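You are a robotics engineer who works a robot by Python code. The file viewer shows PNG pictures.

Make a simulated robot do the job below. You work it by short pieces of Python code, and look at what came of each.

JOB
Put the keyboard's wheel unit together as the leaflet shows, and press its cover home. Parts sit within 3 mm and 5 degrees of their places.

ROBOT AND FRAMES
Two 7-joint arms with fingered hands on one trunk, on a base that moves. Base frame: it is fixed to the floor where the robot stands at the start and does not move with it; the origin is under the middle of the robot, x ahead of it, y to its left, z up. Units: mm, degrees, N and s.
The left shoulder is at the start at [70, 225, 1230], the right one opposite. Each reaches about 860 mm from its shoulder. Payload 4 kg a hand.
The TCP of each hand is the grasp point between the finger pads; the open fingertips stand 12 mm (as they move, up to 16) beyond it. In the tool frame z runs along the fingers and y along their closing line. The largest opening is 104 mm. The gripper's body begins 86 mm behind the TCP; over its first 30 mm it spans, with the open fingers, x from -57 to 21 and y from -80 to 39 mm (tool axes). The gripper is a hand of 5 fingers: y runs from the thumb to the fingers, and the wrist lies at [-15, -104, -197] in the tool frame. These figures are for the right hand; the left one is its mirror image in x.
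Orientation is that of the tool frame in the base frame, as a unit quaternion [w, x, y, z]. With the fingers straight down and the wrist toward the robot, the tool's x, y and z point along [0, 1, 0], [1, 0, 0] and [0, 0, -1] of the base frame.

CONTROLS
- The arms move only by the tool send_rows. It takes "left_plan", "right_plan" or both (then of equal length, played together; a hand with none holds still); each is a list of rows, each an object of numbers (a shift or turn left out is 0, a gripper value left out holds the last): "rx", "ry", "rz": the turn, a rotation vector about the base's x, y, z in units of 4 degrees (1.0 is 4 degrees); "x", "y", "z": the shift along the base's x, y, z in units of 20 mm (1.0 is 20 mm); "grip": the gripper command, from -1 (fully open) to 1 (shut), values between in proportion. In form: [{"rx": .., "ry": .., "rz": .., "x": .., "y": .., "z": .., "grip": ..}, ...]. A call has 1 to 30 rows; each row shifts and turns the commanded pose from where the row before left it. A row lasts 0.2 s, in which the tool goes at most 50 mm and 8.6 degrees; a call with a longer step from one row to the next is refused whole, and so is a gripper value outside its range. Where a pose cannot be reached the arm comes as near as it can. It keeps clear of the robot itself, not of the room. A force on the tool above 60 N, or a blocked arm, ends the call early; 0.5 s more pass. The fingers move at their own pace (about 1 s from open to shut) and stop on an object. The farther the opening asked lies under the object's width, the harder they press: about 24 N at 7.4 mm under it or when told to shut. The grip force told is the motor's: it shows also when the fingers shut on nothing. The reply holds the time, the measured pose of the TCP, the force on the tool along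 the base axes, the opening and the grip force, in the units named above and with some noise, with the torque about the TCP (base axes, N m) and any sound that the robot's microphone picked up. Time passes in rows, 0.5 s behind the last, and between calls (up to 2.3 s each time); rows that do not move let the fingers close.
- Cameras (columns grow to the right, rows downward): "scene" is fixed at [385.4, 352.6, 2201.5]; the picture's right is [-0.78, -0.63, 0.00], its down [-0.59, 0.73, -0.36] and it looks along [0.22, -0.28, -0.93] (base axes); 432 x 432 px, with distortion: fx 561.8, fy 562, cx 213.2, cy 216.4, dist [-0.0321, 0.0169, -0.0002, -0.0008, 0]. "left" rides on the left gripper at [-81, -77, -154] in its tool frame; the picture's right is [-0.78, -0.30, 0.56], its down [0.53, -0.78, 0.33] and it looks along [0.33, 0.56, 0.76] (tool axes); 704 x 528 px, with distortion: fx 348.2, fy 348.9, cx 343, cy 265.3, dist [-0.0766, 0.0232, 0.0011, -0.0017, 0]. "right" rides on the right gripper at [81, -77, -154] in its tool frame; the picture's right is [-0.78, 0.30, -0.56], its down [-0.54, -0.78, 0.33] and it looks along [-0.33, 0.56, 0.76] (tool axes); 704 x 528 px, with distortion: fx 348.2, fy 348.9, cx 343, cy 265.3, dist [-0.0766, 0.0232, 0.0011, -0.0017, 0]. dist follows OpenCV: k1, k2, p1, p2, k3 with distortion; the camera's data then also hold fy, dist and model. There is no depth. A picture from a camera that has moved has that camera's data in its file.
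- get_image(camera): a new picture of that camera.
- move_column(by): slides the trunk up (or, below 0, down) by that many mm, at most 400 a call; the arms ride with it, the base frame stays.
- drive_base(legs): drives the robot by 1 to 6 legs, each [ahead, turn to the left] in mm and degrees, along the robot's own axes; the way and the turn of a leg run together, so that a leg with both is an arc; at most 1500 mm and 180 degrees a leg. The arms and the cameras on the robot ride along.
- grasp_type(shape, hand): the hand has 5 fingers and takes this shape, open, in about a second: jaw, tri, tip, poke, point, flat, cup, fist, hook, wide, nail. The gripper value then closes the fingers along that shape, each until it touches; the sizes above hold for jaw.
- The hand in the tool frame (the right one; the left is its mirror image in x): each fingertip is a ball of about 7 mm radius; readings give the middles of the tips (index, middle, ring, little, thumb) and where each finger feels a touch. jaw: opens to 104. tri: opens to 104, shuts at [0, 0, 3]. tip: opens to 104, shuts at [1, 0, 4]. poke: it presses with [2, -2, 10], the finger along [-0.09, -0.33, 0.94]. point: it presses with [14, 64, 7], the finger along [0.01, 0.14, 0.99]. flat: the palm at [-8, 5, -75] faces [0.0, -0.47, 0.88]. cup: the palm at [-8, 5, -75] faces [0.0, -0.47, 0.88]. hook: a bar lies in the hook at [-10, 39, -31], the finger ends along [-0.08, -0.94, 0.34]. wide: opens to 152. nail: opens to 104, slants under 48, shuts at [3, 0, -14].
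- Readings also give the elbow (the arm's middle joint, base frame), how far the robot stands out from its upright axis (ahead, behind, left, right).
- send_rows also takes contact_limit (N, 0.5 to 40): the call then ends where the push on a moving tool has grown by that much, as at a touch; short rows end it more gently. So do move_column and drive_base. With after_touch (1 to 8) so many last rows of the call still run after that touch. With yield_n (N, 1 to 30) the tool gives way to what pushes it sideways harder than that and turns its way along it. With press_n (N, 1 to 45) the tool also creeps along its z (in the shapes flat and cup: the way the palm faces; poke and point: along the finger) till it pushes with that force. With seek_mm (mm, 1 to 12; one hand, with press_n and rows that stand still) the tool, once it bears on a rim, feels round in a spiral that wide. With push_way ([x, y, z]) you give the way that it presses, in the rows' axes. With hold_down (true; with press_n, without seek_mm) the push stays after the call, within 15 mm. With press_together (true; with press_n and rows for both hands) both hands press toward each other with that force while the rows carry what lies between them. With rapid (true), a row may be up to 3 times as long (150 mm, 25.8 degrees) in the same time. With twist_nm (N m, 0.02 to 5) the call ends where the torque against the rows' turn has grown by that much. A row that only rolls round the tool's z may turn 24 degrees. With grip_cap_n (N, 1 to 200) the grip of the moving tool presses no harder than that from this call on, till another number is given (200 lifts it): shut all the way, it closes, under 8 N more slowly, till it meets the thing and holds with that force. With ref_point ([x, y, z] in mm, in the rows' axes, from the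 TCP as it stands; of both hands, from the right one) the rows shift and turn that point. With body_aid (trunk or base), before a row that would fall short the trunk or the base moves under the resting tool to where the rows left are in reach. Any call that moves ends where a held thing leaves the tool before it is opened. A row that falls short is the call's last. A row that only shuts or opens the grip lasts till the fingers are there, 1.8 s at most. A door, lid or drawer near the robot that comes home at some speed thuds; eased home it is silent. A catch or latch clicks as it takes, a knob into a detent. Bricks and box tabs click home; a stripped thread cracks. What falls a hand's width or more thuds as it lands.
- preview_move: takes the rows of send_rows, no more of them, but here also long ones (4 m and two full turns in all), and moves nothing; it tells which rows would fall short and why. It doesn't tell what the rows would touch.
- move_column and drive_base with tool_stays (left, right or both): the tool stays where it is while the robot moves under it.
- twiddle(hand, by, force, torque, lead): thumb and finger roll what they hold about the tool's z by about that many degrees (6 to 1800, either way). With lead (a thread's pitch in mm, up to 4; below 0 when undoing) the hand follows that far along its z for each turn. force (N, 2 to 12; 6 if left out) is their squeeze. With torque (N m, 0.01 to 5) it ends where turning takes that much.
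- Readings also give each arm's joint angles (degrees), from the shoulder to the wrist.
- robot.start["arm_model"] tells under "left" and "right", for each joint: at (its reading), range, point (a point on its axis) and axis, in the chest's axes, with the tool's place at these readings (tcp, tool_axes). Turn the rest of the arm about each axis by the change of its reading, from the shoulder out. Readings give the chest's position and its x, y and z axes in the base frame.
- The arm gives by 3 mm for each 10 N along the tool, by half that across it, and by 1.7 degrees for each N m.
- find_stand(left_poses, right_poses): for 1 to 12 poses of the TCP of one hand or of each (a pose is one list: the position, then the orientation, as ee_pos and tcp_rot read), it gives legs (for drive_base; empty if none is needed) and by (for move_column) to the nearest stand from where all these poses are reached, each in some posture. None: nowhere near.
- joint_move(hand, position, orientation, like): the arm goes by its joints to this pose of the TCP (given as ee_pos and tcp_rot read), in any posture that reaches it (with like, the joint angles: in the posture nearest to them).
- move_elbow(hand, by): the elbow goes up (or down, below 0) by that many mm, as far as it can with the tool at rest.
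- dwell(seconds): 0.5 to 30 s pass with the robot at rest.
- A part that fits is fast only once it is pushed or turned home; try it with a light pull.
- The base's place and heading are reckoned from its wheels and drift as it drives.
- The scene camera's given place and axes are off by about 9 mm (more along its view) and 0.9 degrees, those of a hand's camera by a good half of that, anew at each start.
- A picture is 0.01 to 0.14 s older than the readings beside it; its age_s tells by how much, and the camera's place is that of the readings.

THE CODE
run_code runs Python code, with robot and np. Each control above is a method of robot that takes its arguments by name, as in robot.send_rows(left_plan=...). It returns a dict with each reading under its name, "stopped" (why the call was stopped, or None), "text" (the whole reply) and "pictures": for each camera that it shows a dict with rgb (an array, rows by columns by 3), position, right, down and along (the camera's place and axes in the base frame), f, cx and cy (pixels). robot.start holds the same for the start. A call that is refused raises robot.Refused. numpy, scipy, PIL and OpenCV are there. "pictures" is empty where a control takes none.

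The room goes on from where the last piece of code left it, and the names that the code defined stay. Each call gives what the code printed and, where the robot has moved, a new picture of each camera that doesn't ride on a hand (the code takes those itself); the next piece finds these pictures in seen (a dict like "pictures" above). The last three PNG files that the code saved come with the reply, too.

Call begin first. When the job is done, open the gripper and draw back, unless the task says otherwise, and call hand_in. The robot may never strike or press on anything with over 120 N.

Request:
begin()

```text
The code runs in /workdir/runs/start0.
time_s: 0.0
left_ee_pos: [538.2, 318.1, 1220.9]
left_tcp_rot: [0.0, 0.707, 0.707, 0.0]
left_force: [-0.7, -0.3, 0.5]
left_wrist_torque: [0.05, -0.01, 0.01]
left_width: 103.6
left_grip_force: 0.0
left_shape: jaw
left_fingertips: [[-6.4, 57.9, 3.2], [11.9, 59.0, 4.4], [28.0, 60.7, 0.3], [42.5, 56.3, -19.9], [0.1, -58.7, 1.3]]
left_joint angles: [70.5, 45.9, -22.9, 104.4, 57.3, -114.3, 29.0]
left_elbow: [299.3, 458.1, 1168.2]
right_ee_pos: [498.0, -180.5, 1181.1]
right_tcp_rot: [0.0, 0.707, 0.707, 0.0]
right_force: [0.2, -0.3, 0.2]
right_wrist_torque: [-0.01, -0.01, 0.03]
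right_width: 103.3
right_grip_force: 0.0
right_shape: jaw
right_fingertips: [[6.0, 57.7, 2.4], [-10.8, 59.7, 4.6], [-28.0, 59.0, -0.5], [-43.4, 56.8, -19.0], [-0.3, -58.6, 2.4]]
right_joint angles: [88.0, 47.3, -57.9, 119.6, 68.3, -103.3, 62.4]
right_elbow: [303.7, -455.7, 1232.4]
trunk travel left (down, up): [-725.0, 215.0]
robot x, y, heading: [2.9, 0.1, 0.1]
stands out: [615.0, 270.0, 537.0, 532.0]
chest position: [1.0, 0.2, 1228.8]
chest axes: [[1.0, 0.0, -0.0002], [0.0, 1.0, 0.0], [0.0002, 0.0, 1.0]]
at 0 s; pictures: scene
```

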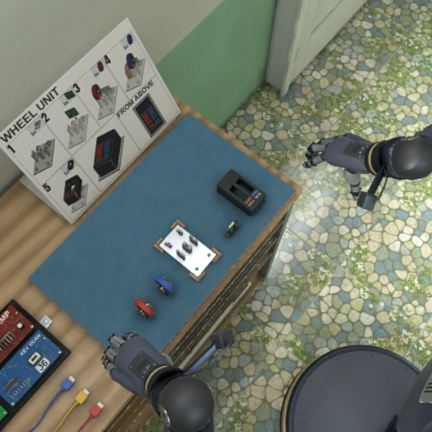

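```python
from PIL import Image
import cv2, json
print(robot.start.keys())
print(robot.start['arm_model'])
def save(p,name,scale=1,crop=None):
    im=Image.fromarray(p['rgb'] if isinstance(p,dict) else p)
    if crop: im=im.crop(crop)
    if scale!=1: im=im.resize((int(im.width*scale),int(im.height*scale)),Image.LANCZOS)
    im.save(name)
def shot(c):
    r=robot.get_image(camera=c)
    return r['pictures'][c]
S=shot('scene'); L=shot('left'); R=shot('right')
for p in (S,L,R): print({k:v for k,v in p.items() if k!='rgb'})
save(S,'s.png',3); save(L,'l.png'); save(R,'r.png')
```

```text
dict_keys(['stopped', 'text', 'time_s', 'left_ee_pos', 'left_tcp_rot', 'left_force', 'left_wrist_torque', 'left_width', 'left_grip_force', 'left_shape', 'left_fingertips', 'left_joint angles', 'left_elbow', 'right_ee_pos', 'right_tcp_rot', 'right_force', 'right_wrist_torque', 'right_width', 'right_grip_force', 'right_shape', 'right_fingertips', 'right_joint angles', 'right_elbow', 'trunk travel left (down, up)', 'robot x, y, heading', 'stands out', 'chest position', 'chest axes', 'pictures', 'arm_model'])
{'left': {'at': [70.53, 45.95, -22.92, 104.41, 57.28, -114.27, 28.96], 'range': [[-66.0, 170.0], [-23.0, 147.0], [-147.0, 147.0], [2.0, 144.0], [-164.0, 164.0], [-115.0, 115.0], [-172.0, 172.0]], 'point': [[69.8, 155.0, 0.1], [69.8, 225.0, 0.1], [134.7, 296.1, -22.8], [297.5, 456.7, -60.8], [351.7, 425.5, 18.7], [433.9, 332.5, 189.1], [467.0, 332.5, 145.2]], 'axis': [[0.0, -1.0, 0.0], [0.3332, 0.0, 0.9429], [-0.6556, -0.7187, 0.2316], [0.4944, -0.6404, -0.5878], [-0.3897, 0.4412, -0.8084], [-0.3865, -0.8751, -0.2912], [-0.6019, 0.0001, 0.7986]], 'slides': [False, False, False, False, False, False, False], 'tcp': [538.3, 317.5, -8.1], 'tool_axes': [[-0.0002, 1.0, -0.0002], [1.0, 0.0002, 0.0001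], [0.0001, -0.0002, -1.0]]}, 'right': {'at': [88.04, 47.29, -57.86, 119.57, 68.29, -103.34, 62.4], 'range': [[-66.0, 170.0], [-23.0, 147.0], [-147.0, 147.0], [2.0, 144.0], [-164.0, 164.0], [-115.0, 115.0], [-172.0, 172.0]], 'point': [[69.8, -155.0, 0.1], [69.8, -225.0, 0.1], [136.9, -297.8, -2.2], [306.3, -456.1, 2.7], [346.4, -377.6, 52.5], [393.2, -195.9, 148.5], [426.3, -196.0, 104.6]], 'axis': [[0.0, -1.0, 0.0], [-0.0339, 0.0, -0.9994], [0.6779, -0.7348, -0.0231], [-0.362, -0.3609, 0.8595], [0.222, 0.8621, 0.4555], [0.7073, -0.464, 0.5334], [0.6018, -0.0006, -0.7986]], 'slides': [False, False, False, False, False, False, False], 'tcp': [497.7, -181.0, -48.7], 'tool_axes': [[0.001, 1.0, 0.0], [1.0, -0.001, 0.0], [0.0, 0.0, -1.0]]}}
{'position': array([ 385.4,  352.6, 2201.5]), 'right': array([-0.7775, -0.6289,  0.    ]), 'down': array([-0.5875,  0.7264, -0.3566]), 'along': array([ 0.2242, -0.2772, -0.9343]), 'f': 561.8, 'cx': 213.2, 'cy': 216.4, 'fy': 562.0, 'dist': array([-0.0321,  0.0169, -0.0002, -0.0008,  0.    ]), 'model': 'radial', 'age_s': 0.032}
{'position': array([ 463. ,  236.2, 1375.8]), 'right': array([-0.2969, -0.776 , -0.5565]), 'down': array([-0.7765,  0.5354, -0.3323]), 'along': array([ 0.5558,  0.3334, -0.7615]), 'f': 348.2, 'cx': 343.0, 'cy': 265.3, 'fy': 348.9, 'dist': array([-0.0766,  0.0232,  0.0011, -0.0017,  0.    ]), 'model': 'radial', 'age_s': 0.034}
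{'position': array([ 420.9,  -98.5, 1335.3]), 'right': array([ 0.2956, -0.7754,  0.558 ]), 'down': array([-0.7774, -0.5347, -0.3312]), 'along': array([ 0.5553, -0.3358, -0.7608]), 'f': 348.2, 'cx': 343.0, 'cy': 265.3, 'fy': 348.9, 'dist': array([-0.0766,  0.0232,  0.0011, -0.0017,  0.    ]), 'model': 'radial', 'age_s': 0.021}
at 0 s; pictures: s.png, l.png, r.png
```

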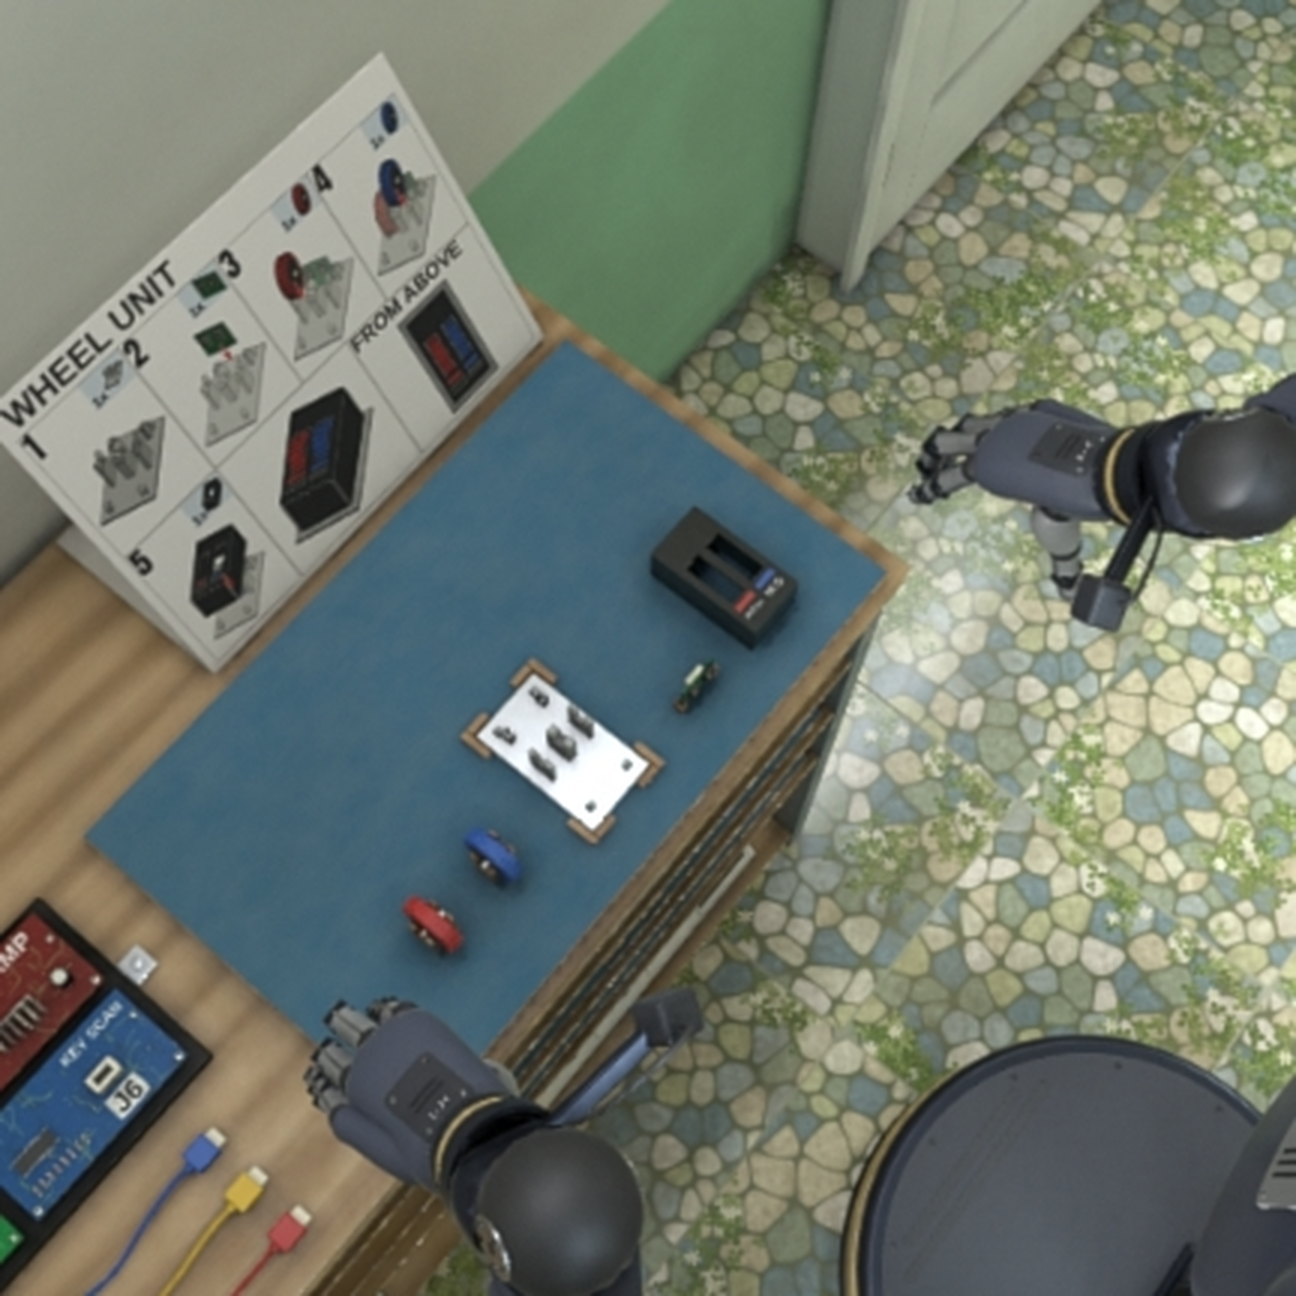

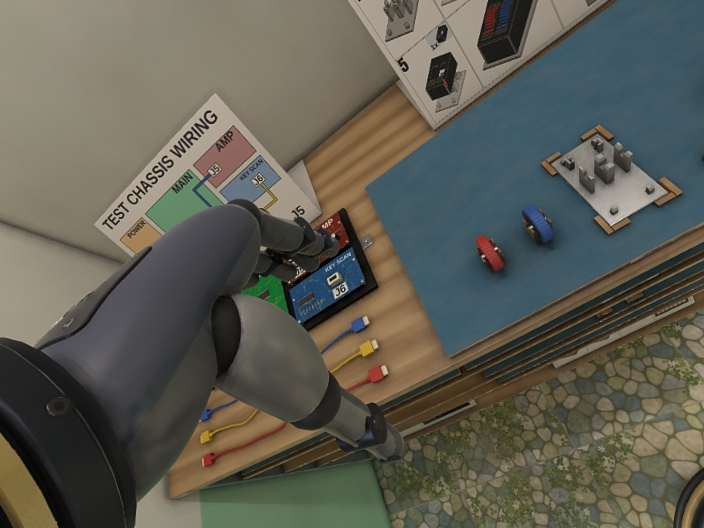

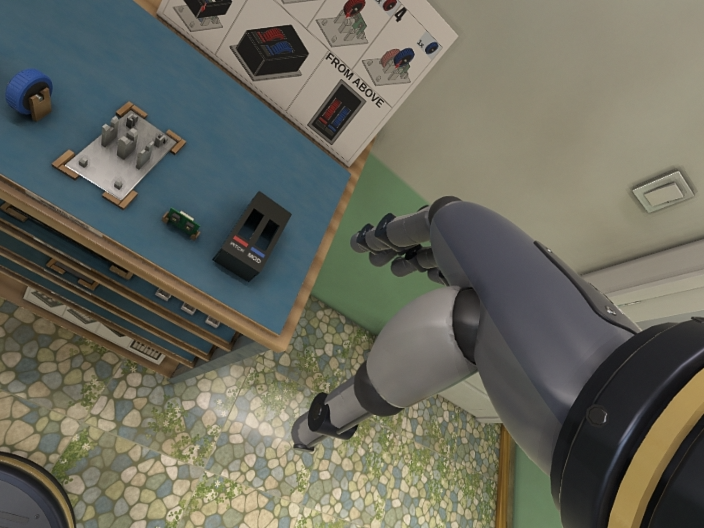

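```python
from scipy.spatial.transform import Rotation as Rot
from scipy.optimize import least_squares
np.set_printoptions(precision=2,suppress=True,linewidth=150)
def Kof(p): return np.array([[p['f'],0,p['cx']],[0,p['fy'],p['cy']],[0,0,1.]])
def Rof(p):
    M=np.array([p['right'],p['down'],p['along']],float).T
    u,s,vt=np.linalg.svd(M); return u@vt
def ray(p,uv):
    n=cv2.undistortPointsIter(np.array([[uv]],float),Kof(p),np.array(p['dist'],float),None,None,(3,50,1e-9))[0,0]
    d=Rof(p)@np.array([n[0],n[1],1.]); return np.array(p['position'],float),d/np.linalg.norm(d)
def proj(p,X):
    X=np.atleast_2d(np.array(X,float))
    c=(X-p['position'])@Rof(p)
    uv,_=cv2.projectPoints(c.reshape(-1,1,3),np.zeros(3),np.zeros(3),Kof(p),np.array(p['dist'],float))
    return uv.reshape(-1,2)
def onz(p,uv,z):
    o,d=ray(p,uv); return o+d*(z-o[2])/d[2]
def tri(*obs):
    A=np.zeros((3,3));b=np.zeros(3);rs=[]
    for p,uv in obs:
        o,d=ray(p,uv);M=np.eye(3)-np.outer(d,d);A+=M;b+=M@o;rs.append((o,M))
    X=np.linalg.solve(A,b)
    return X,np.array([np.linalg.norm(M@(X-o)) for o,M in rs])
s3=lambda u,v:((u+.5)/3-.5,(v+.5)/3-.5)
print('plate FL',tri((S,s3(477,737)),(L,(553,163)),(R,(130,109))))
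print('plate FR',tri((S,s3(534,672)),(L,(598,132)),(R,(178,144))))
print('plate NL',tri((S,s3(593,830)),(L,(612,225)),(R,(64,165))))
print('plate NR',tri((S,s3(651,764)),(L,(670,192)),(R,(123,200))))
print('blue',tri((S,s3(493,856)),(L,(537,223)),(R,(30,90))))
print('red',tri((S,s3(433,924)),(L,(490,251))))
print('pcb',tri((S,s3(696,685)),(R,(182,222))))
print('mat NR',tri((S,s3(886,573)),(R,(281,335))))
print('mat FR',tri((S,s3(566,341)),(R,(350,172))))
print('mat FL',tri((S,s3(86,836)),(L,(366,188))))
print('leaf BL',tri((S,s3(215,670)),(L,(435,129))))
print('leaf BR',tri((S,s3(543,337)),(R,(349,167))))
print('leaf TR',tri((S,s3(381,54)),(R,(458,37))))
print('cover',tri((S,s3(765,580)),(R,(256,252))))
```

```text
plate FL (array([758.44,  93.29, 886.72]), array([12.38,  9.68,  4.07]))
plate FR (array([760.85,  20.15, 882.06]), array([11.66,  7.55,  4.6 ]))
plate NL (array([635.94,  94.2 , 882.93]), array([11.5 ,  8.99,  3.56]))
plate NR (array([635.35,  21.46, 883.91]), array([11.95,  7.33,  6.13]))
blue (array([680.14, 165.3 , 909.35]), array([11.28,  8.81,  4.26]))
red (array([683.11, 235.5 , 898.2 ]), array([10.22, 10.22]))
pcb (array([653.27, -49.82, 879.57]), array([7.54, 7.54]))
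mat NR (array([ 590.74, -242.99,  865.61]), array([10.29, 10.29]))
mat FR (array([ 943.14, -234.2 ,  884.22]), array([6.05, 6.05]))
mat FL (array([960.86, 359.17, 862.61]), array([8.72, 8.72]))
leaf BL (array([974.59, 187.39, 866.85]), array([9.21, 9.21]))
leaf BR (array([ 968.18, -231.15,  870.8 ]), array([6.99, 6.99]))
leaf TR (array([1119.48, -233.92, 1131.37]), array([5.53, 5.53]))
cover (array([ 657.71, -149.79,  914.05]), array([7.45, 7.45]))
at 0 s; pictures: none, as the robot has not moved
```

```python
ST={'r':robot.start}
def upd(r):
    if 'right_ee_pos' in r: ST['r']=r
    return r
def q2R(q): return Rot.from_quat([q[1],q[2],q[3],q[0]]).as_matrix()
def R2q(M):
    q=Rot.from_matrix(M).as_quat(); return [float(q[3]),float(q[0]),float(q[1]),float(q[2])]
def pose(h,r=None):
    r=r or ST['r']; return np.array(r[h+'_ee_pos'],float),q2R(r[h+'_tcp_rot'])
def rows_to(h,P,M=None,step=30,ang=6,grip=None,frm=None,nmin=1):
    p0,M0=frm if frm is not None else pose(h)
    d=np.array(P,float)-p0
    rv=np.zeros(3) if M is None else np.degrees(Rot.from_matrix(M@M0.T).as_rotvec())
    n=int(max(nmin,np.ceil(np.linalg.norm(d)/step),np.ceil(np.linalg.norm(rv)/ang)))
    row=dict(x=d[0]/20/n,y=d[1]/20/n,z=d[2]/20/n,rx=rv[0]/4/n,ry=rv[1]/4/n,rz=rv[2]/4/n)
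    row={k:float(v) for k,v in row.items()}
    if grip is not None: row['grip']=float(grip)
    return [dict(row) for _ in range(n)]
def brief(h,r=None):
    r=r or ST['r']; p,M=pose(h,r)
    print(h,'t',r['time_s'],'pos',p,'rv',np.degrees(Rot.from_matrix(M@RD.T).as_rotvec()),'F',r[h+'_force'],'T',r[h+'_wrist_torque'],'w',r[h+'_width'],'gf',r[h+'_grip_force'],'stop',r['stopped'])
    for l in r['text'].split('\n'):
        if any(k in l.lower() for k in ('sound','click','thud','touch','short','heard')): print('   ',l)
def send(h,rows,**kw):
    for i in range(0,len(rows),30):
        r=upd(robot.send_rows(**{h+'_plan':rows[i:i+30]},**kw))
        if r['stopped']: break
    return r
def go(h,P,M=None,step=30,ang=6,grip=None,quiet=False,**kw):
    r=send(h,rows_to(h,P,M,step,ang,grip),**kw)
    if not quiet: brief(h,r)
    return r
def prev(h,P,M=None):
    r=robot.preview_move(**{h+'_plan':rows_to(h,P,M)[:30]}); print(r['text']); return r
RD=np.array([[0,1,0],[1,0,0],[0,0,-1.]]).T
def Rz(a): return Rot.from_euler('z',a,degrees=True).as_matrix()
def Ry(a): return Rot.from_euler('y',a,degrees=True).as_matrix()
def Rx(a): return Rot.from_euler('x',a,degrees=True).as_matrix()
CAM={}
for h,p in (('left',L),('right',R)):
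    P,M=pose(h); CAM[h]=(M.T@(p['position']-P),M.T@Rof(p)); print(CAM[h])
def tool_for_cam(h,C,look,upv=(0,0,1),roll=0):
    z=np.array(look,float)-C; z/=np.linalg.norm(z)
    x=np.cross(z,upv); x/=np.linalg.norm(x); y=np.cross(z,x)
    Rc=np.array([x,y,z]).T@Rz(roll)
    M=Rc@CAM[h][1].T
    return np.array(C,float)-M@CAM[h][0],M
for roll in (0,-20,-40):
    P,M=tool_for_cam('right',np.array([700,-40,1230.]),[1040,-20,1000],roll=roll); print(P,M)
    prev('right',P,M)
r=robot.get_image(camera='right'); print(r['text'])
```

```text
(array([ -81.9,  -75.2, -154.9]), array([[-0.78,  0.54,  0.33],
       [-0.3 , -0.78,  0.56],
       [ 0.56,  0.33,  0.76]]))
(array([  82. ,  -77.1, -154.2]), array([[-0.78, -0.53, -0.34],
       [ 0.3 , -0.78,  0.56],
       [-0.56,  0.33,  0.76]]))
[ 835.73  -32.35 1095.97] [[-0.02  0.91  0.41]
 [ 0.78 -0.24  0.58]
 [ 0.63  0.33 -0.7 ]]
every row is in reach
right fingertips at the last pose, as now bent (base frame): [[890.0, -41.0, 1118.0], [892.0, -53.0, 1106.0], [890.0, -69.0, 1098.0], [881.0, -91.0, 1102.0], [783.0, -17.0, 1076.0]]
[ 837.67  -44.2  1097.81] [[-0.2   0.92  0.32]
 [ 0.9   0.04  0.43]
 [ 0.38  0.38 -0.84]]
every row is in reach
right fingertips at the last pose, as now bent (base frame): [[891.0, -35.0, 1120.0], [895.0, -50.0, 1113.0], [897.0, -67.0, 1109.0], [892.0, -89.0, 1119.0], [783.0, -46.0, 1074.0]]
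[ 841.74  -54.45 1102.93] [[-0.38  0.88  0.27]
 [ 0.92  0.33  0.23]
 [ 0.11  0.34 -0.93]]
every row is in reach
right fingertips at the last pose, as now bent (base frame): [[891.0, -30.0, 1121.0], [898.0, -45.0, 1118.0], [904.0, -61.0, 1120.0], [903.0, -80.0, 1135.0], [790.0, -74.0, 1081.0]]
taken
at 0 s; pictures: scene
```

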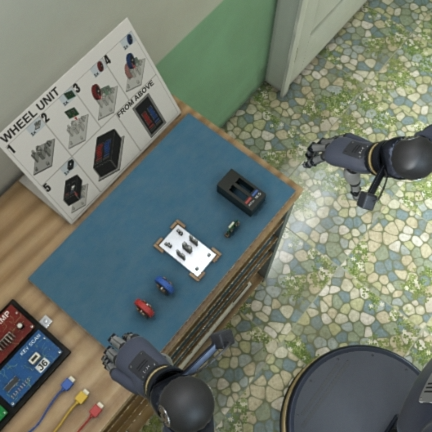

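```python
CAM={'left':(np.array([-81,-77,-154.]),CAM['left'][1]),'right':(np.array([81,-77,-154.]),CAM['right'][1])}
P,M=tool_for_cam('right',np.array([740,-30,1200.]),[1000,-90,900],roll=-20); print(P,M)
prev('right',P,M)
go('right',P,M)
VIEWS=[]
def view(h,name=None,scale=2):
    r=upd(robot.get_image(camera=h)); p=r['pictures'][h]; p=dict(p); p['h']=h; p['pose']=pose(h); VIEWS.append(p)
    if name: save(p,name,scale)
    print('view',len(VIEWS)-1,p['position']); return p
v=view('right','r.png')
```

```text
[ 834.93  -63.66 1038.57] [[ 0.16  0.96  0.22]
 [ 0.9  -0.23  0.37]
 [ 0.41  0.14 -0.9 ]]
every row is in reach
right fingertips at the last pose, as now bent (base frame): [[892.0, -71.0, 1046.0], [890.0, -86.0, 1038.0], [887.0, -103.0, 1035.0], [878.0, -123.0, 1045.0], [778.0, -49.0, 1028.0]]
right t 3.2 pos [ 834.9  -65.2 1039.4] rv [ 23.16 -10.4  -11.79] F [-1.2, -0.6, -0.2] T [-0.02, -0.01, -0.01] w 103.8 gf 0.0 stop None
view 0 [ 739.2  -29.6 1202.1]
at 3 s; pictures: scene, r.png
```

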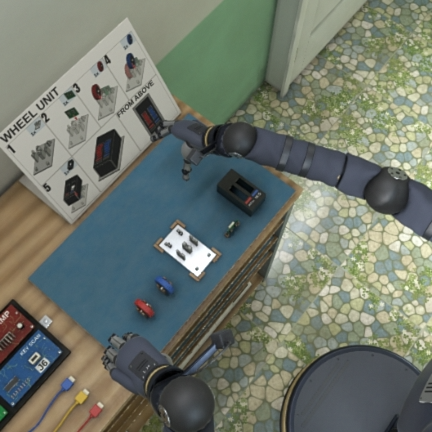

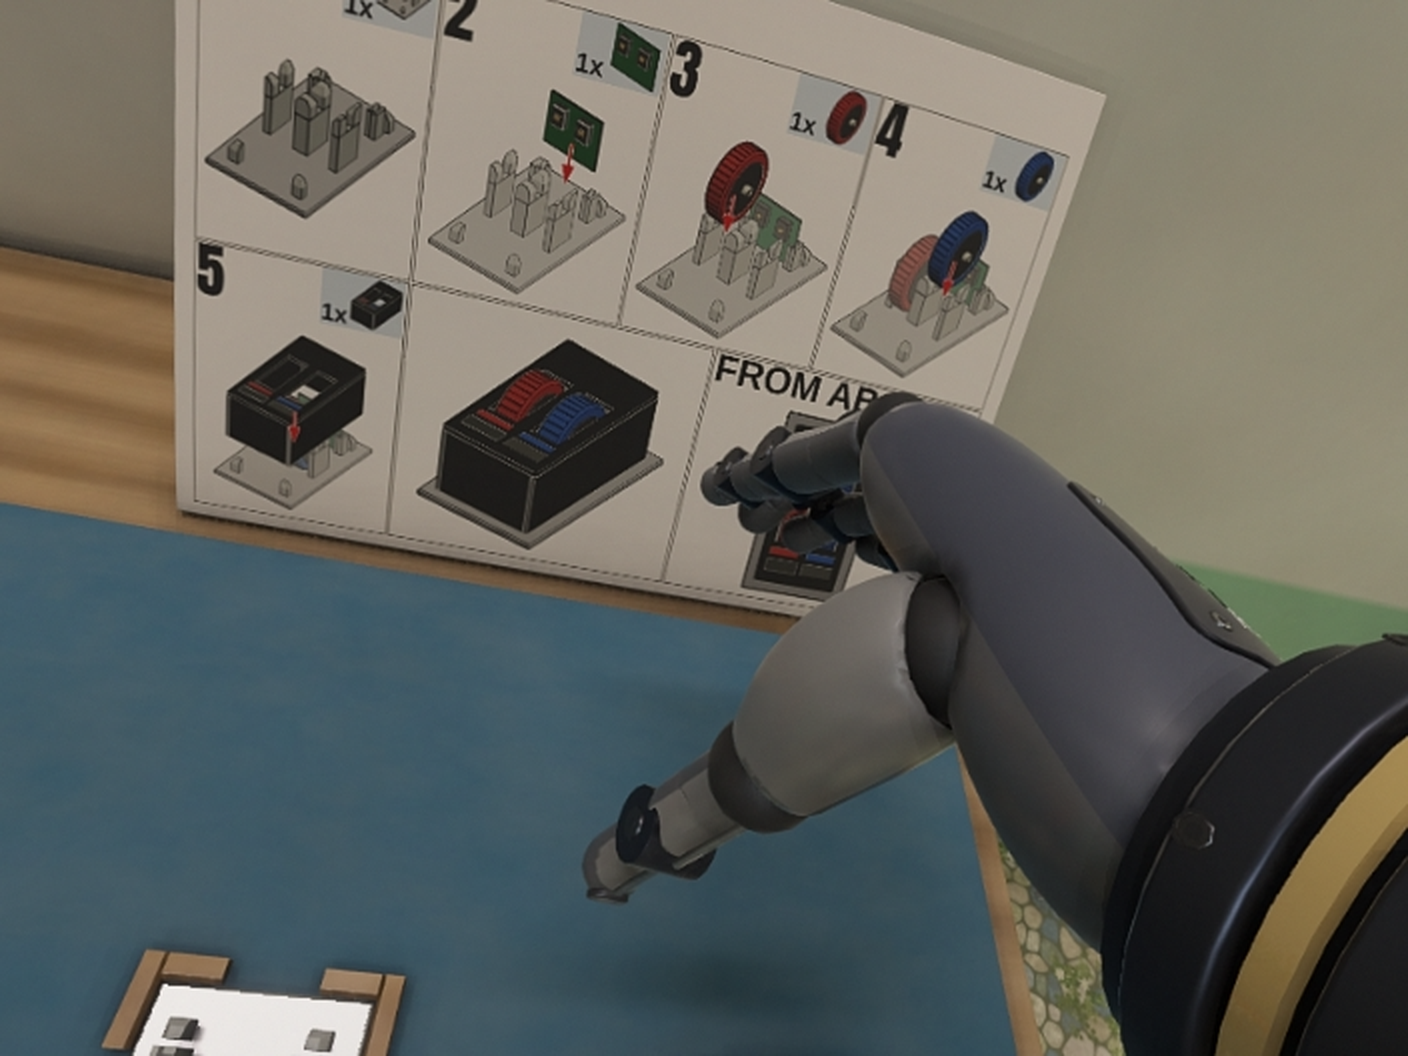

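```python
save(v,'a.png',5,(90,0,330,160)); save(v,'b.png',5,(300,10,545,200)); save(v,'c.png',5,(90,120,350,290))
```

```text
at 3 s; pictures: a.png, b.png, c.png
```

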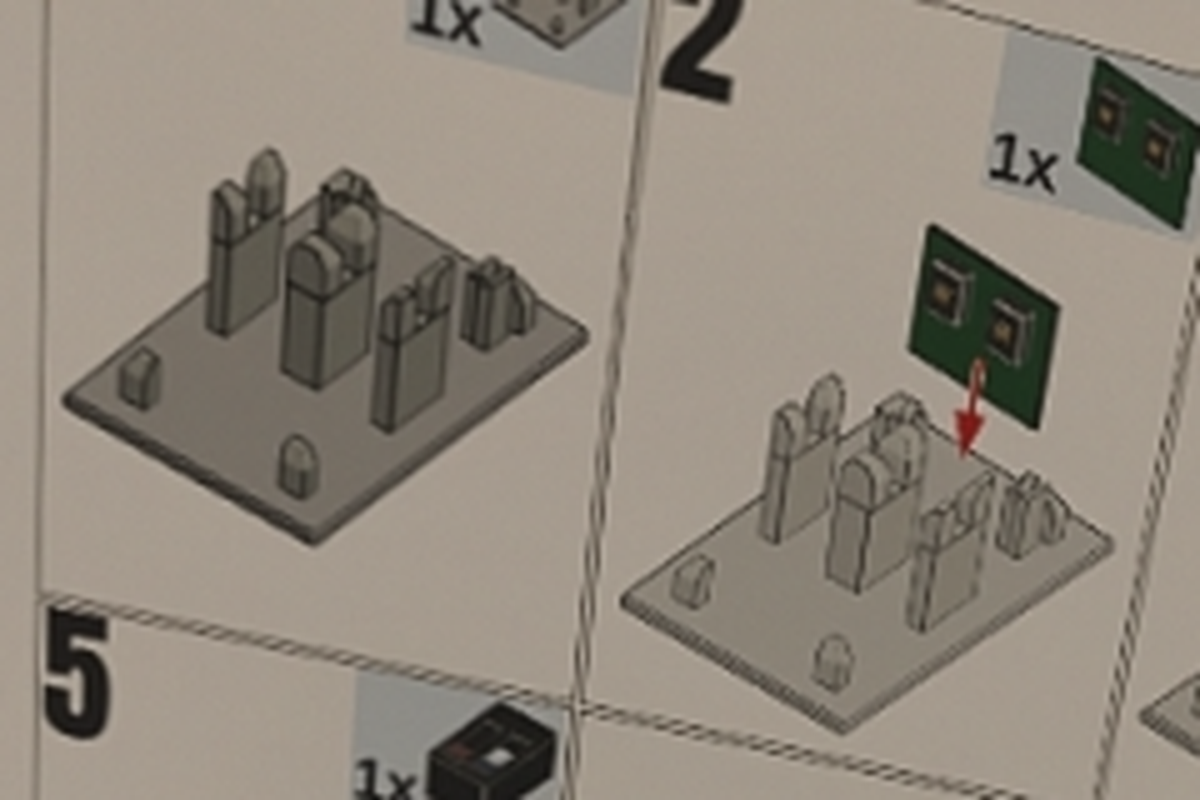

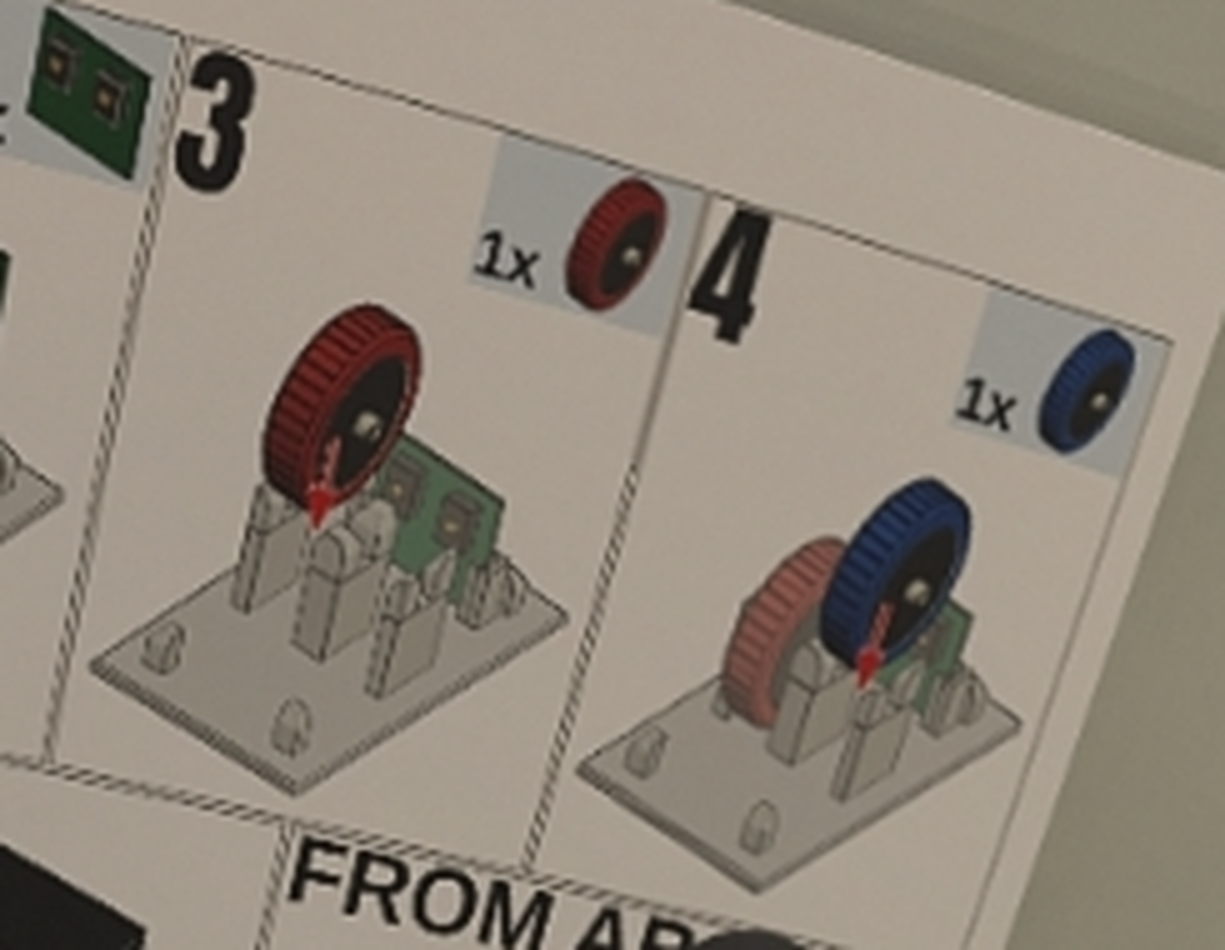

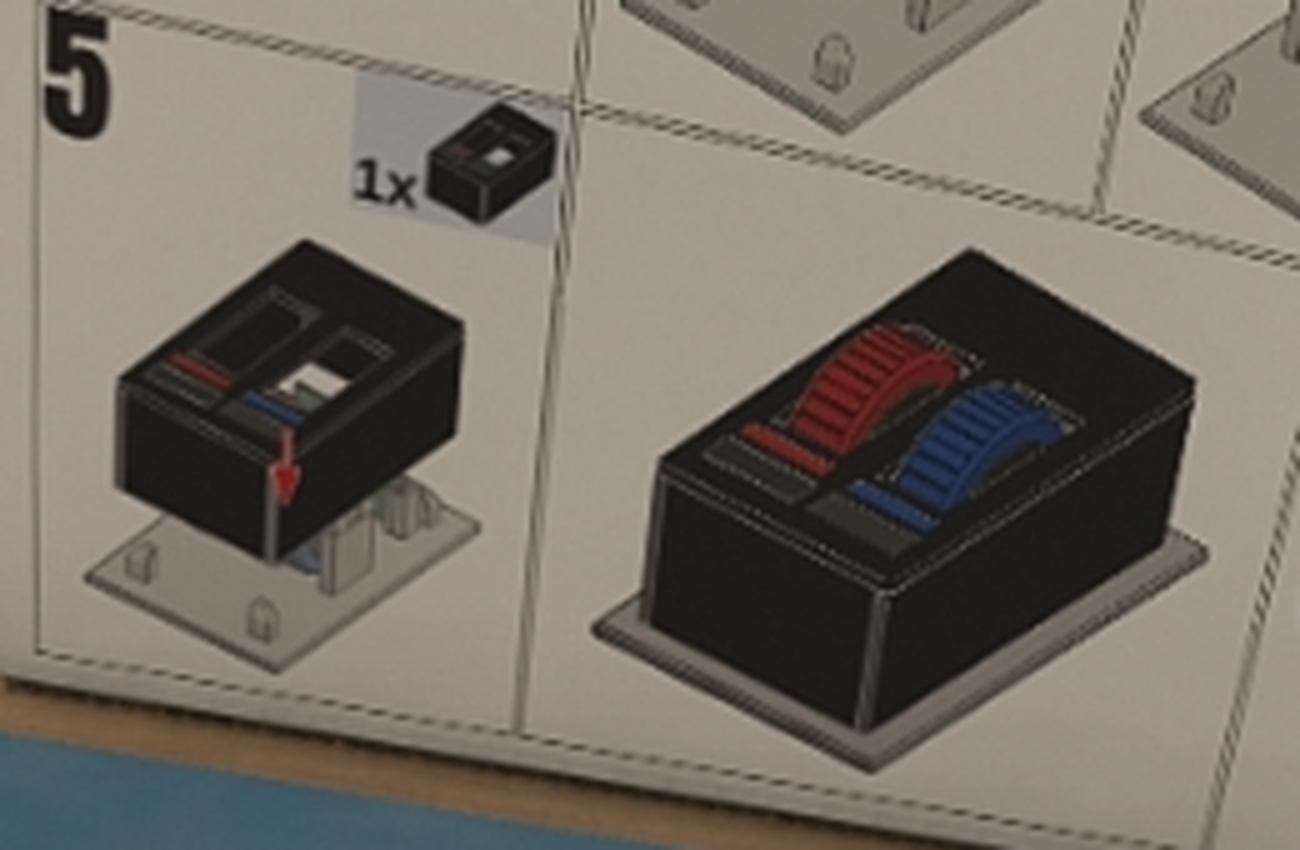

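```python
go('right',[600,-150,1130],RD)
def PS(P,M): return [float(x) for x in P]+R2q(M)
rp=[PS([653,-50,900],RD),PS([740,57,905],RD),PS([740,57,1000],RD),PS([680,-150,900],Rz(90)@RD),PS([700,57,900],Rz(90)@RD),PS([700,57,1000],Rz(90)@RD)]
lp=[PS([680,235,915],Rz(-90)@RD),PS([700,45,915],Rz(-90)@RD),PS([700,45,1000],Rz(-90)@RD),PS([680,235,915],RD),PS([700,45,915],RD)]
print(robot.find_stand(left_poses=lp,right_poses=rp))
print(ST['r']['text'])
```

```text
right t 6.1 pos [ 598.9 -149.4 1129.5] rv [ 0.08 -0.24  0.  ] F [-0.3, 0.1, 0.8] T [-0.01, -0.01, 0.0] w 103.8 gf 0.1 stop None
{'stopped': None, 'text': 'legs: [[225.0, 0.0]]\nby: 0.0', 'legs': [[225.0, 0.0]], 'by': 0.0, 'pictures': {}}
time_s: 6.1
left_ee_pos: [538.5, 318.1, 1220.7]
left_tcp_rot: [0.0, 0.707, 0.707, 0.0]
left_force: [-0.1, -0.3, 0.0]
left_wrist_torque: [0.01, -0.02, -0.01]
left_width: 103.6
left_grip_force: 0.1
left_shape: jaw
left_fingertips: [[-6.4, 57.9, 3.2], [11.9, 59.0, 4.4], [28.0, 60.7, 0.3], [42.5, 56.3, -19.9], [0.1, -58.7, 1.3]]
left_joint angles: [70.0, 46.1, -22.8, 104.7, 57.2, -113.9, 29.0]
left_elbow: [296.9, 457.7, 1171.1]
right_ee_pos: [598.9, -149.4, 1129.5]
right_tcp_rot: [0.001, 0.707, 0.707, 0.002]
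right_force: [-0.3, 0.1, 0.8]
right_wrist_torque: [-0.01, -0.01, 0.0]
right_width: 103.8
right_grip_force: 0.1
right_shape: jaw
right_fingertips: [[6.0, 57.7, 2.4], [-10.8, 59.7, 4.6], [-28.0, 59.0, -0.5], [-43.4, 56.8, -19.0], [-0.3, -58.6, 2.4]]
right_joint angles: [82.7, 37.2, -63.6, 101.3, 56.0, -92.5, 55.0]
right_elbow: [344.1, -409.1, 1207.6]
right joints allow a turn about the tool's z of: [130.0, -130.0]
trunk travel left (down, up): [-725.0, 215.0]
robot x, y, heading: [2.9, 0.1, 0.1]
stands out: [674.0, 270.0, 538.0, 487.0]
chest position: [-0.1, -0.6, 1231.9]
chest axes: [[1.0, 0.0, -0.0003], [0.0, 1.0, -0.0001], [0.0003, 0.0001, 1.0]]
at 6 s; pictures: scene
```

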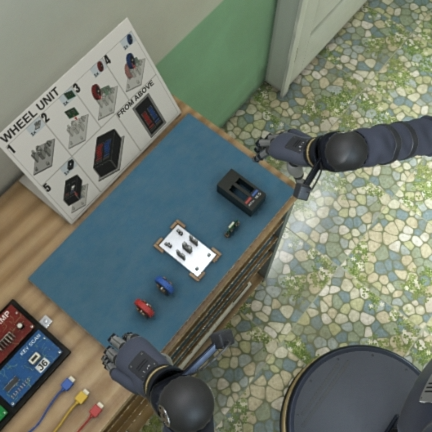

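```python
r=upd(robot.drive_base(legs=[[225,0]],contact_limit=15)); print(r['text'])
```

```text
time_s: 11.2
left_ee_pos: [757.7, 318.3, 1221.4]
left_tcp_rot: [0.0, 0.705, 0.709, -0.001]
left_force: [-0.5, -0.4, -0.2]
left_wrist_torque: [0.01, 0.0, 0.0]
left_width: 103.6
left_grip_force: 0.1
left_shape: jaw
left_fingertips: [[-6.4, 57.9, 3.2], [11.9, 59.0, 4.4], [28.0, 60.7, 0.3], [42.5, 56.3, -19.9], [0.1, -58.7, 1.3]]
left_joint angles: [70.0, 46.1, -22.9, 104.7, 57.2, -113.9, 29.0]
left_elbow: [514.4, 460.1, 1170.3]
right_ee_pos: [820.8, -147.5, 1128.7]
right_tcp_rot: [0.0, 0.705, 0.709, 0.003]
right_force: [0.1, -0.2, 1.0]
right_wrist_torque: [0.02, -0.02, 0.0]
right_width: 103.8
right_grip_force: 0.0
right_shape: jaw
right_fingertips: [[6.0, 57.7, 2.4], [-10.8, 59.7, 4.6], [-28.0, 59.0, -0.5], [-43.4, 56.8, -19.0], [-0.3, -58.6, 2.4]]
right_joint angles: [82.7, 37.2, -63.6, 101.3, 56.0, -92.5, 55.0]
right_elbow: [562.3, -410.1, 1204.6]
trunk travel left (down, up): [-728.0, 212.0]
robot x, y, heading: [217.3, -2.1, 0.5]
stands out: [674.0, 270.0, 538.0, 487.0]
chest position: [221.3, 0.1, 1232.0]
chest axes: [[1.0, 0.0049, 0.0], [-0.0049, 1.0, -0.0001], [0.0, 0.0001, 1.0]]
at 11 s; pictures: scene
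```

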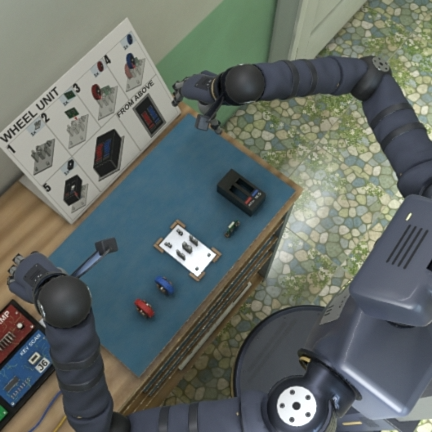

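```python
go('right',[640,-110,1000],RD); v=view('right','a.png')
go('right',[640,-20,1000],Rz(20)@RD); v=view('right','b.png')
go('right',[690,-20,1000],Rz(70)@RD); v=view('right','c.png')
print(ST['r']['right_joint angles'])
```

```text
right t 13.9 pos [ 639.7 -111.3 1001. ] rv [-0.08 -0.08 -0.16] F [-0.8, 0.3, -0.3] T [0.0, 0.02, 0.02] w 103.8 gf 0.0 stop None
view 1 [ 562.7  -28.4 1153.4]
right t 15.3 pos [ 642.2  -19.4 1002. ] rv [-0.16  0.   20.2 ] F [-0.1, 0.3, -0.1] T [-0.01, -0.01, 0.01] w 103.8 gf 0.0 stop None
view 2 [ 542.1   31.8 1156. ]
right t 18.1 pos [688.9 -20.  997.6] rv [ 0.17  0.   69.96] F [-0.3, -0.2, 0.1] T [-0.02, 0.03, 0.0] w 103.8 gf 0.0 stop None
view 3 [ 586.4  -64.2 1150.8]
[72.1, 37.7, -75.5, 112.1, 77.0, -61.2, 2.2]
at 18 s; pictures: scene, a.png, b.png, c.png
```

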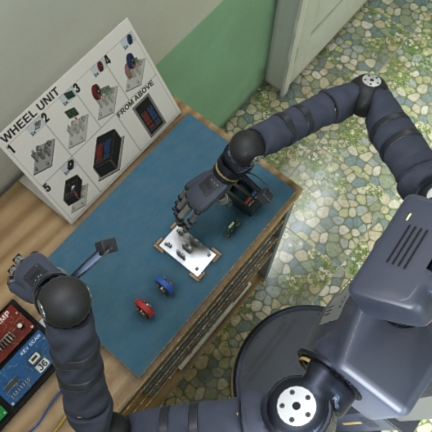

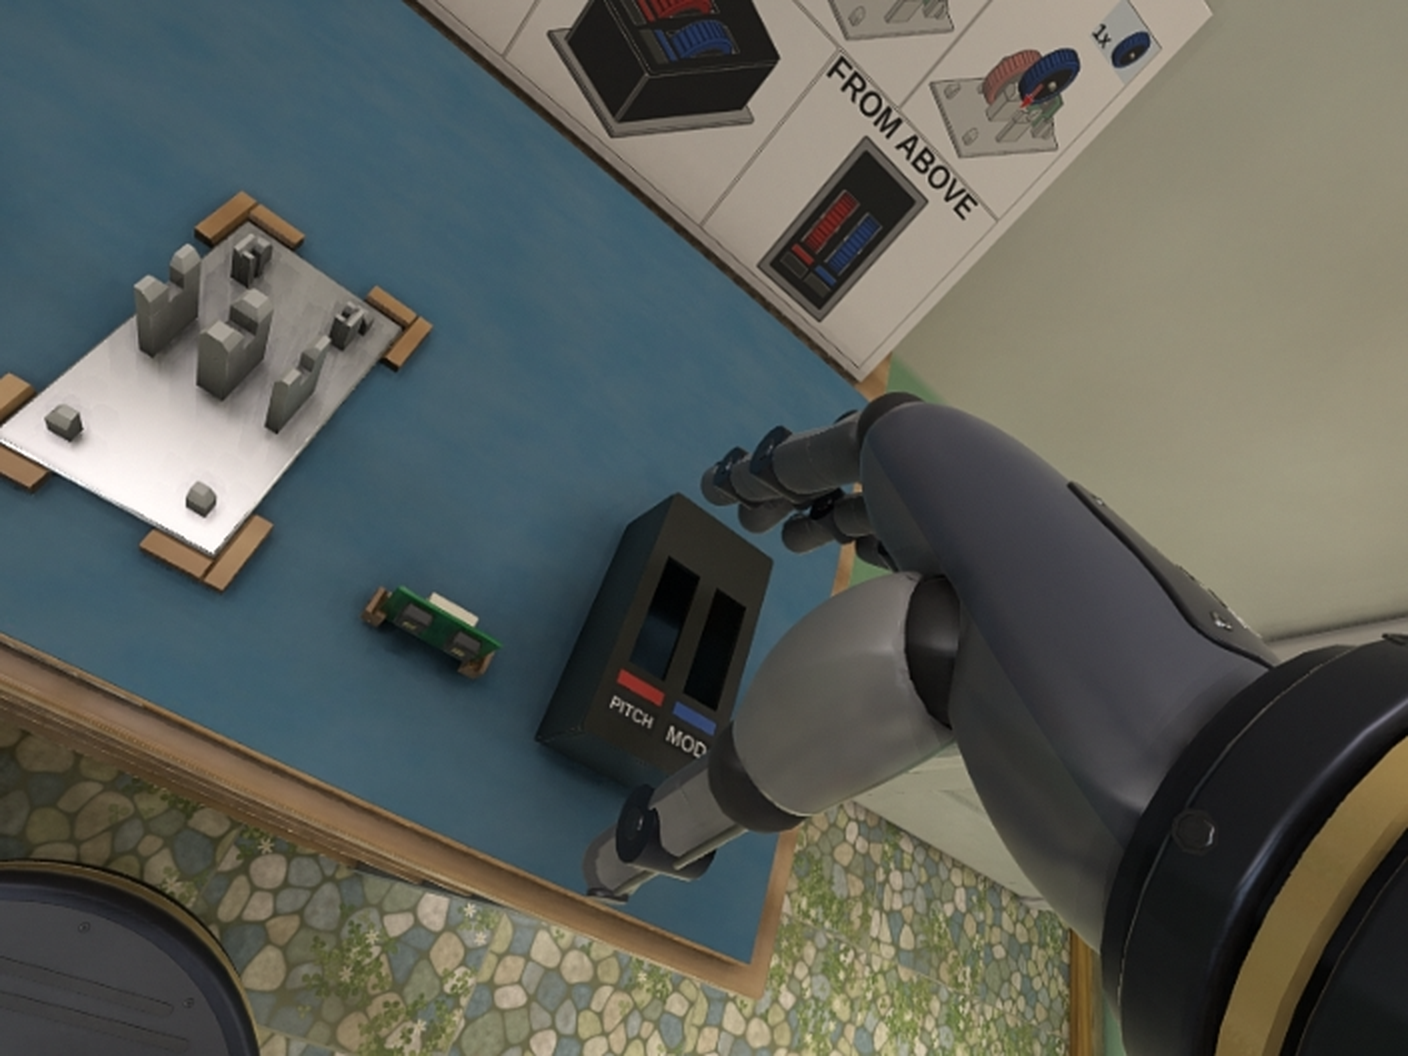

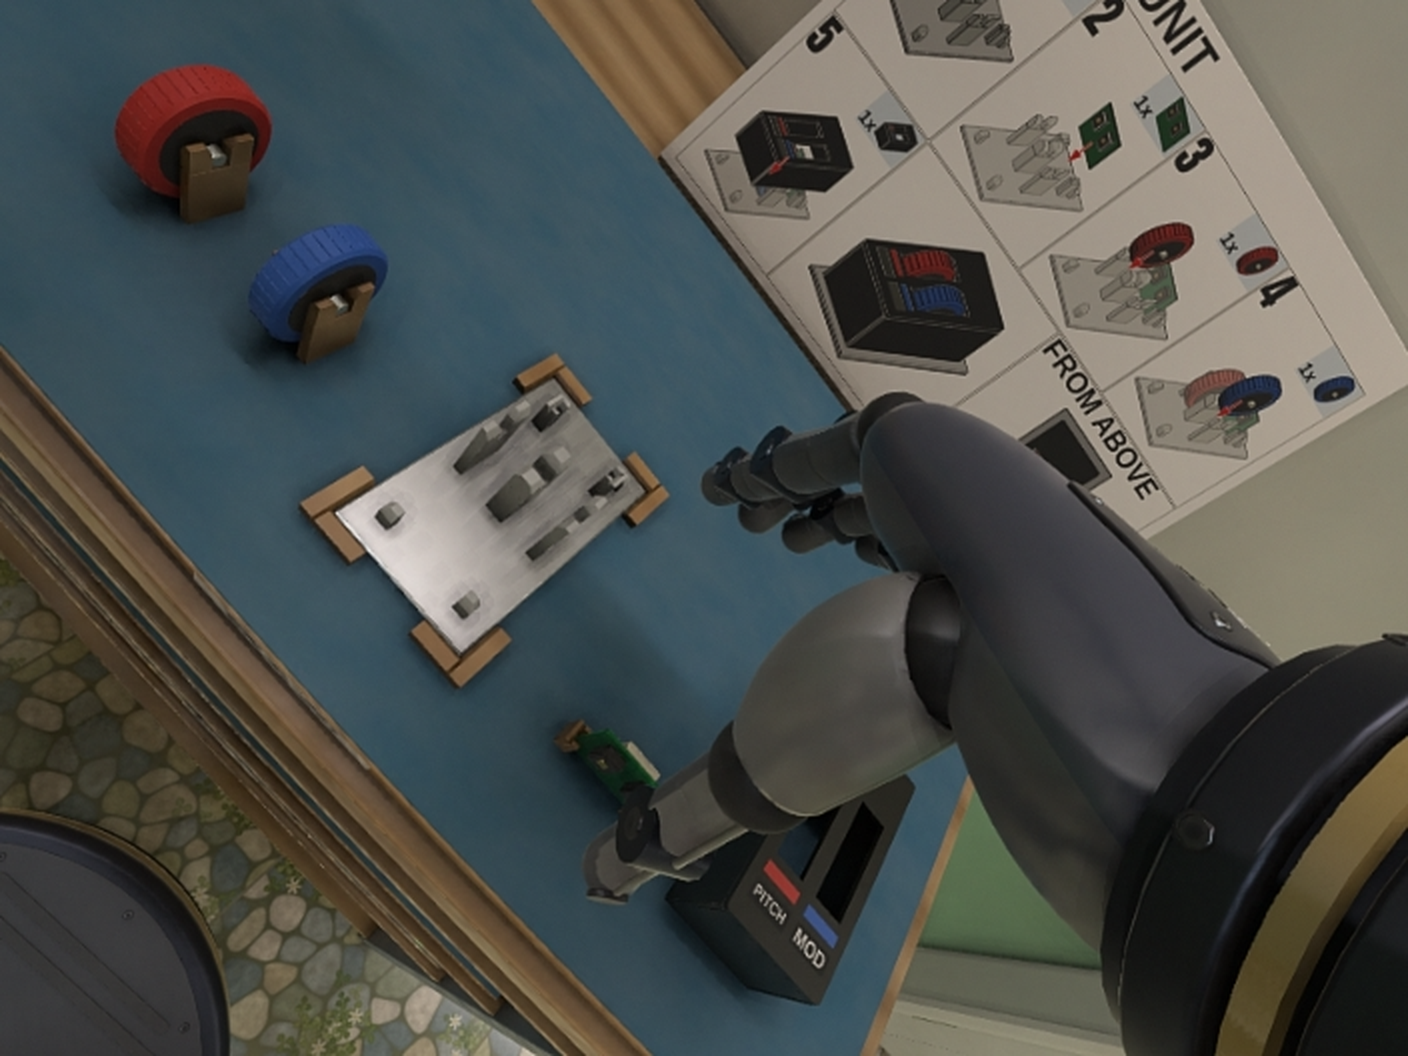

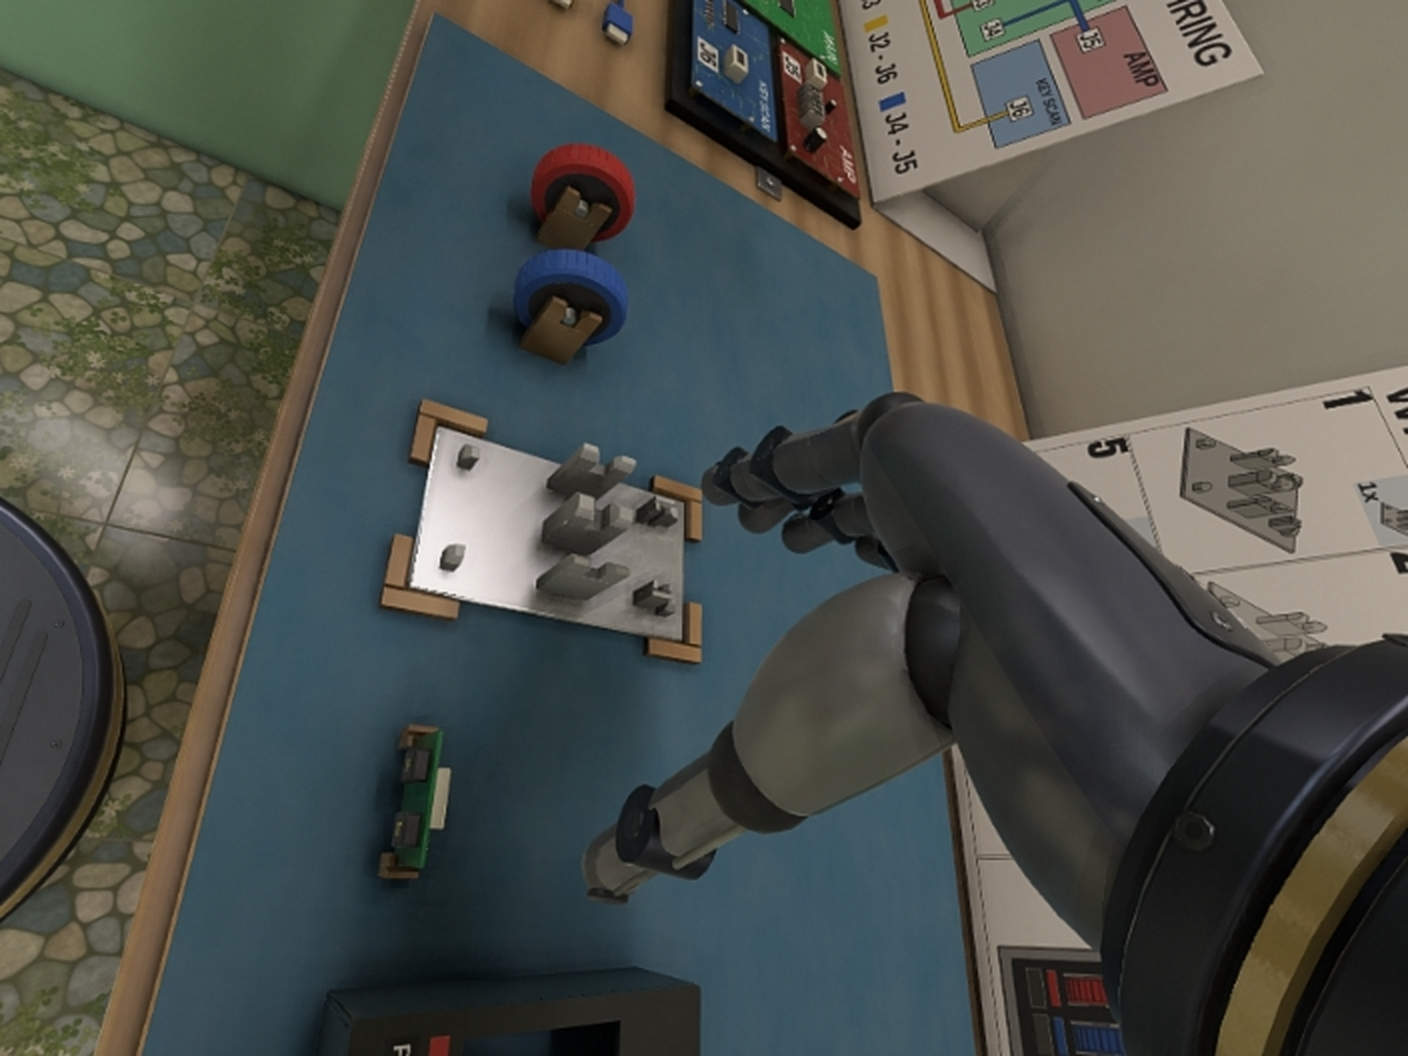

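```python
go('right',[740,60,985],Rz(90)@RD); v=view('right','a.png')
go('right',[740,170,1000],Rz(95)@RD); v=view('right','b.png')
go('right',[730,40,985],Rz(45)@RD); v=view('right')
go('right',[740,-40,960],Rz(0)@RD); v=view('right','c.png')
print(ST['r']['right_joint angles'])
a=[]
for i in range(6):
    r=upd(robot.dwell(seconds=0.5)); a.append(r['right_ee_pos']+r['right_tcp_rot']+r['chest position'])
print(np.array2string(np.array(a),precision=3))
```

```text
right t 19.4 pos [739.2  60.6 980.5] rv [-0.18  0.36 90.11] F [-0.1, 0.7, -0.6] T [-0.01, 0.0, 0.0] w 103.8 gf 0.0 stop None
view 4 [ 658.4  -15.6 1136.5]
right t 20.8 pos [ 741.6  168.4 1003.9] rv [ 0.18  0.   94.81] F [-0.5, -0.8, -0.5] T [-0.02, 0.01, 0.01] w 103.8 gf 0.1 stop None
view 5 [ 667.    84.3 1156.7]
right t 23.1 pos [731.3  42.1 986.1] rv [-0.08 -0.25 44.97] F [0.9, -0.6, -0.5] T [0.0, 0.0, -0.01] w 103.8 gf 0.0 stop None
view 6 [ 617.1   45.6 1139.2]
right t 25.1 pos [737.3 -40.5 956.8] rv [-0.16  0.    0.16] F [0.7, 0.3, 0.8] T [0.03, 0.0, -0.03] w 103.8 gf 0.2 stop None
view 7 [ 659.4   40.2 1112.5]
[69.7, 27.9, -81.9, 112.8, 36.2, -90.1, 81.1]
[[ 737.4    -40.6    957.1      0.001    0.705    0.709   -0.001  220.4     -0.1   1233.   ]
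 [ 737.4    -40.5    957.2      0.001    0.705    0.709   -0.001  220.3     -0.1   1233.   ]
 [ 737.3    -40.5    957.2      0.001    0.705    0.709   -0.001  220.3     -0.1   1233.   ]
 [ 737.3    -40.5    957.2      0.001    0.705    0.709   -0.001  220.3     -0.1   1233.   ]
 [ 737.3    -40.5    957.2      0.001    0.705    0.709   -0.001  220.3     -0.1   1233.   ]
 [ 737.3    -40.5    957.2      0.001    0.705    0.709   -0.001  220.3     -0.1   1233.   ]]
at 28 s; pictures: scene, a.png, b.png, c.png
```

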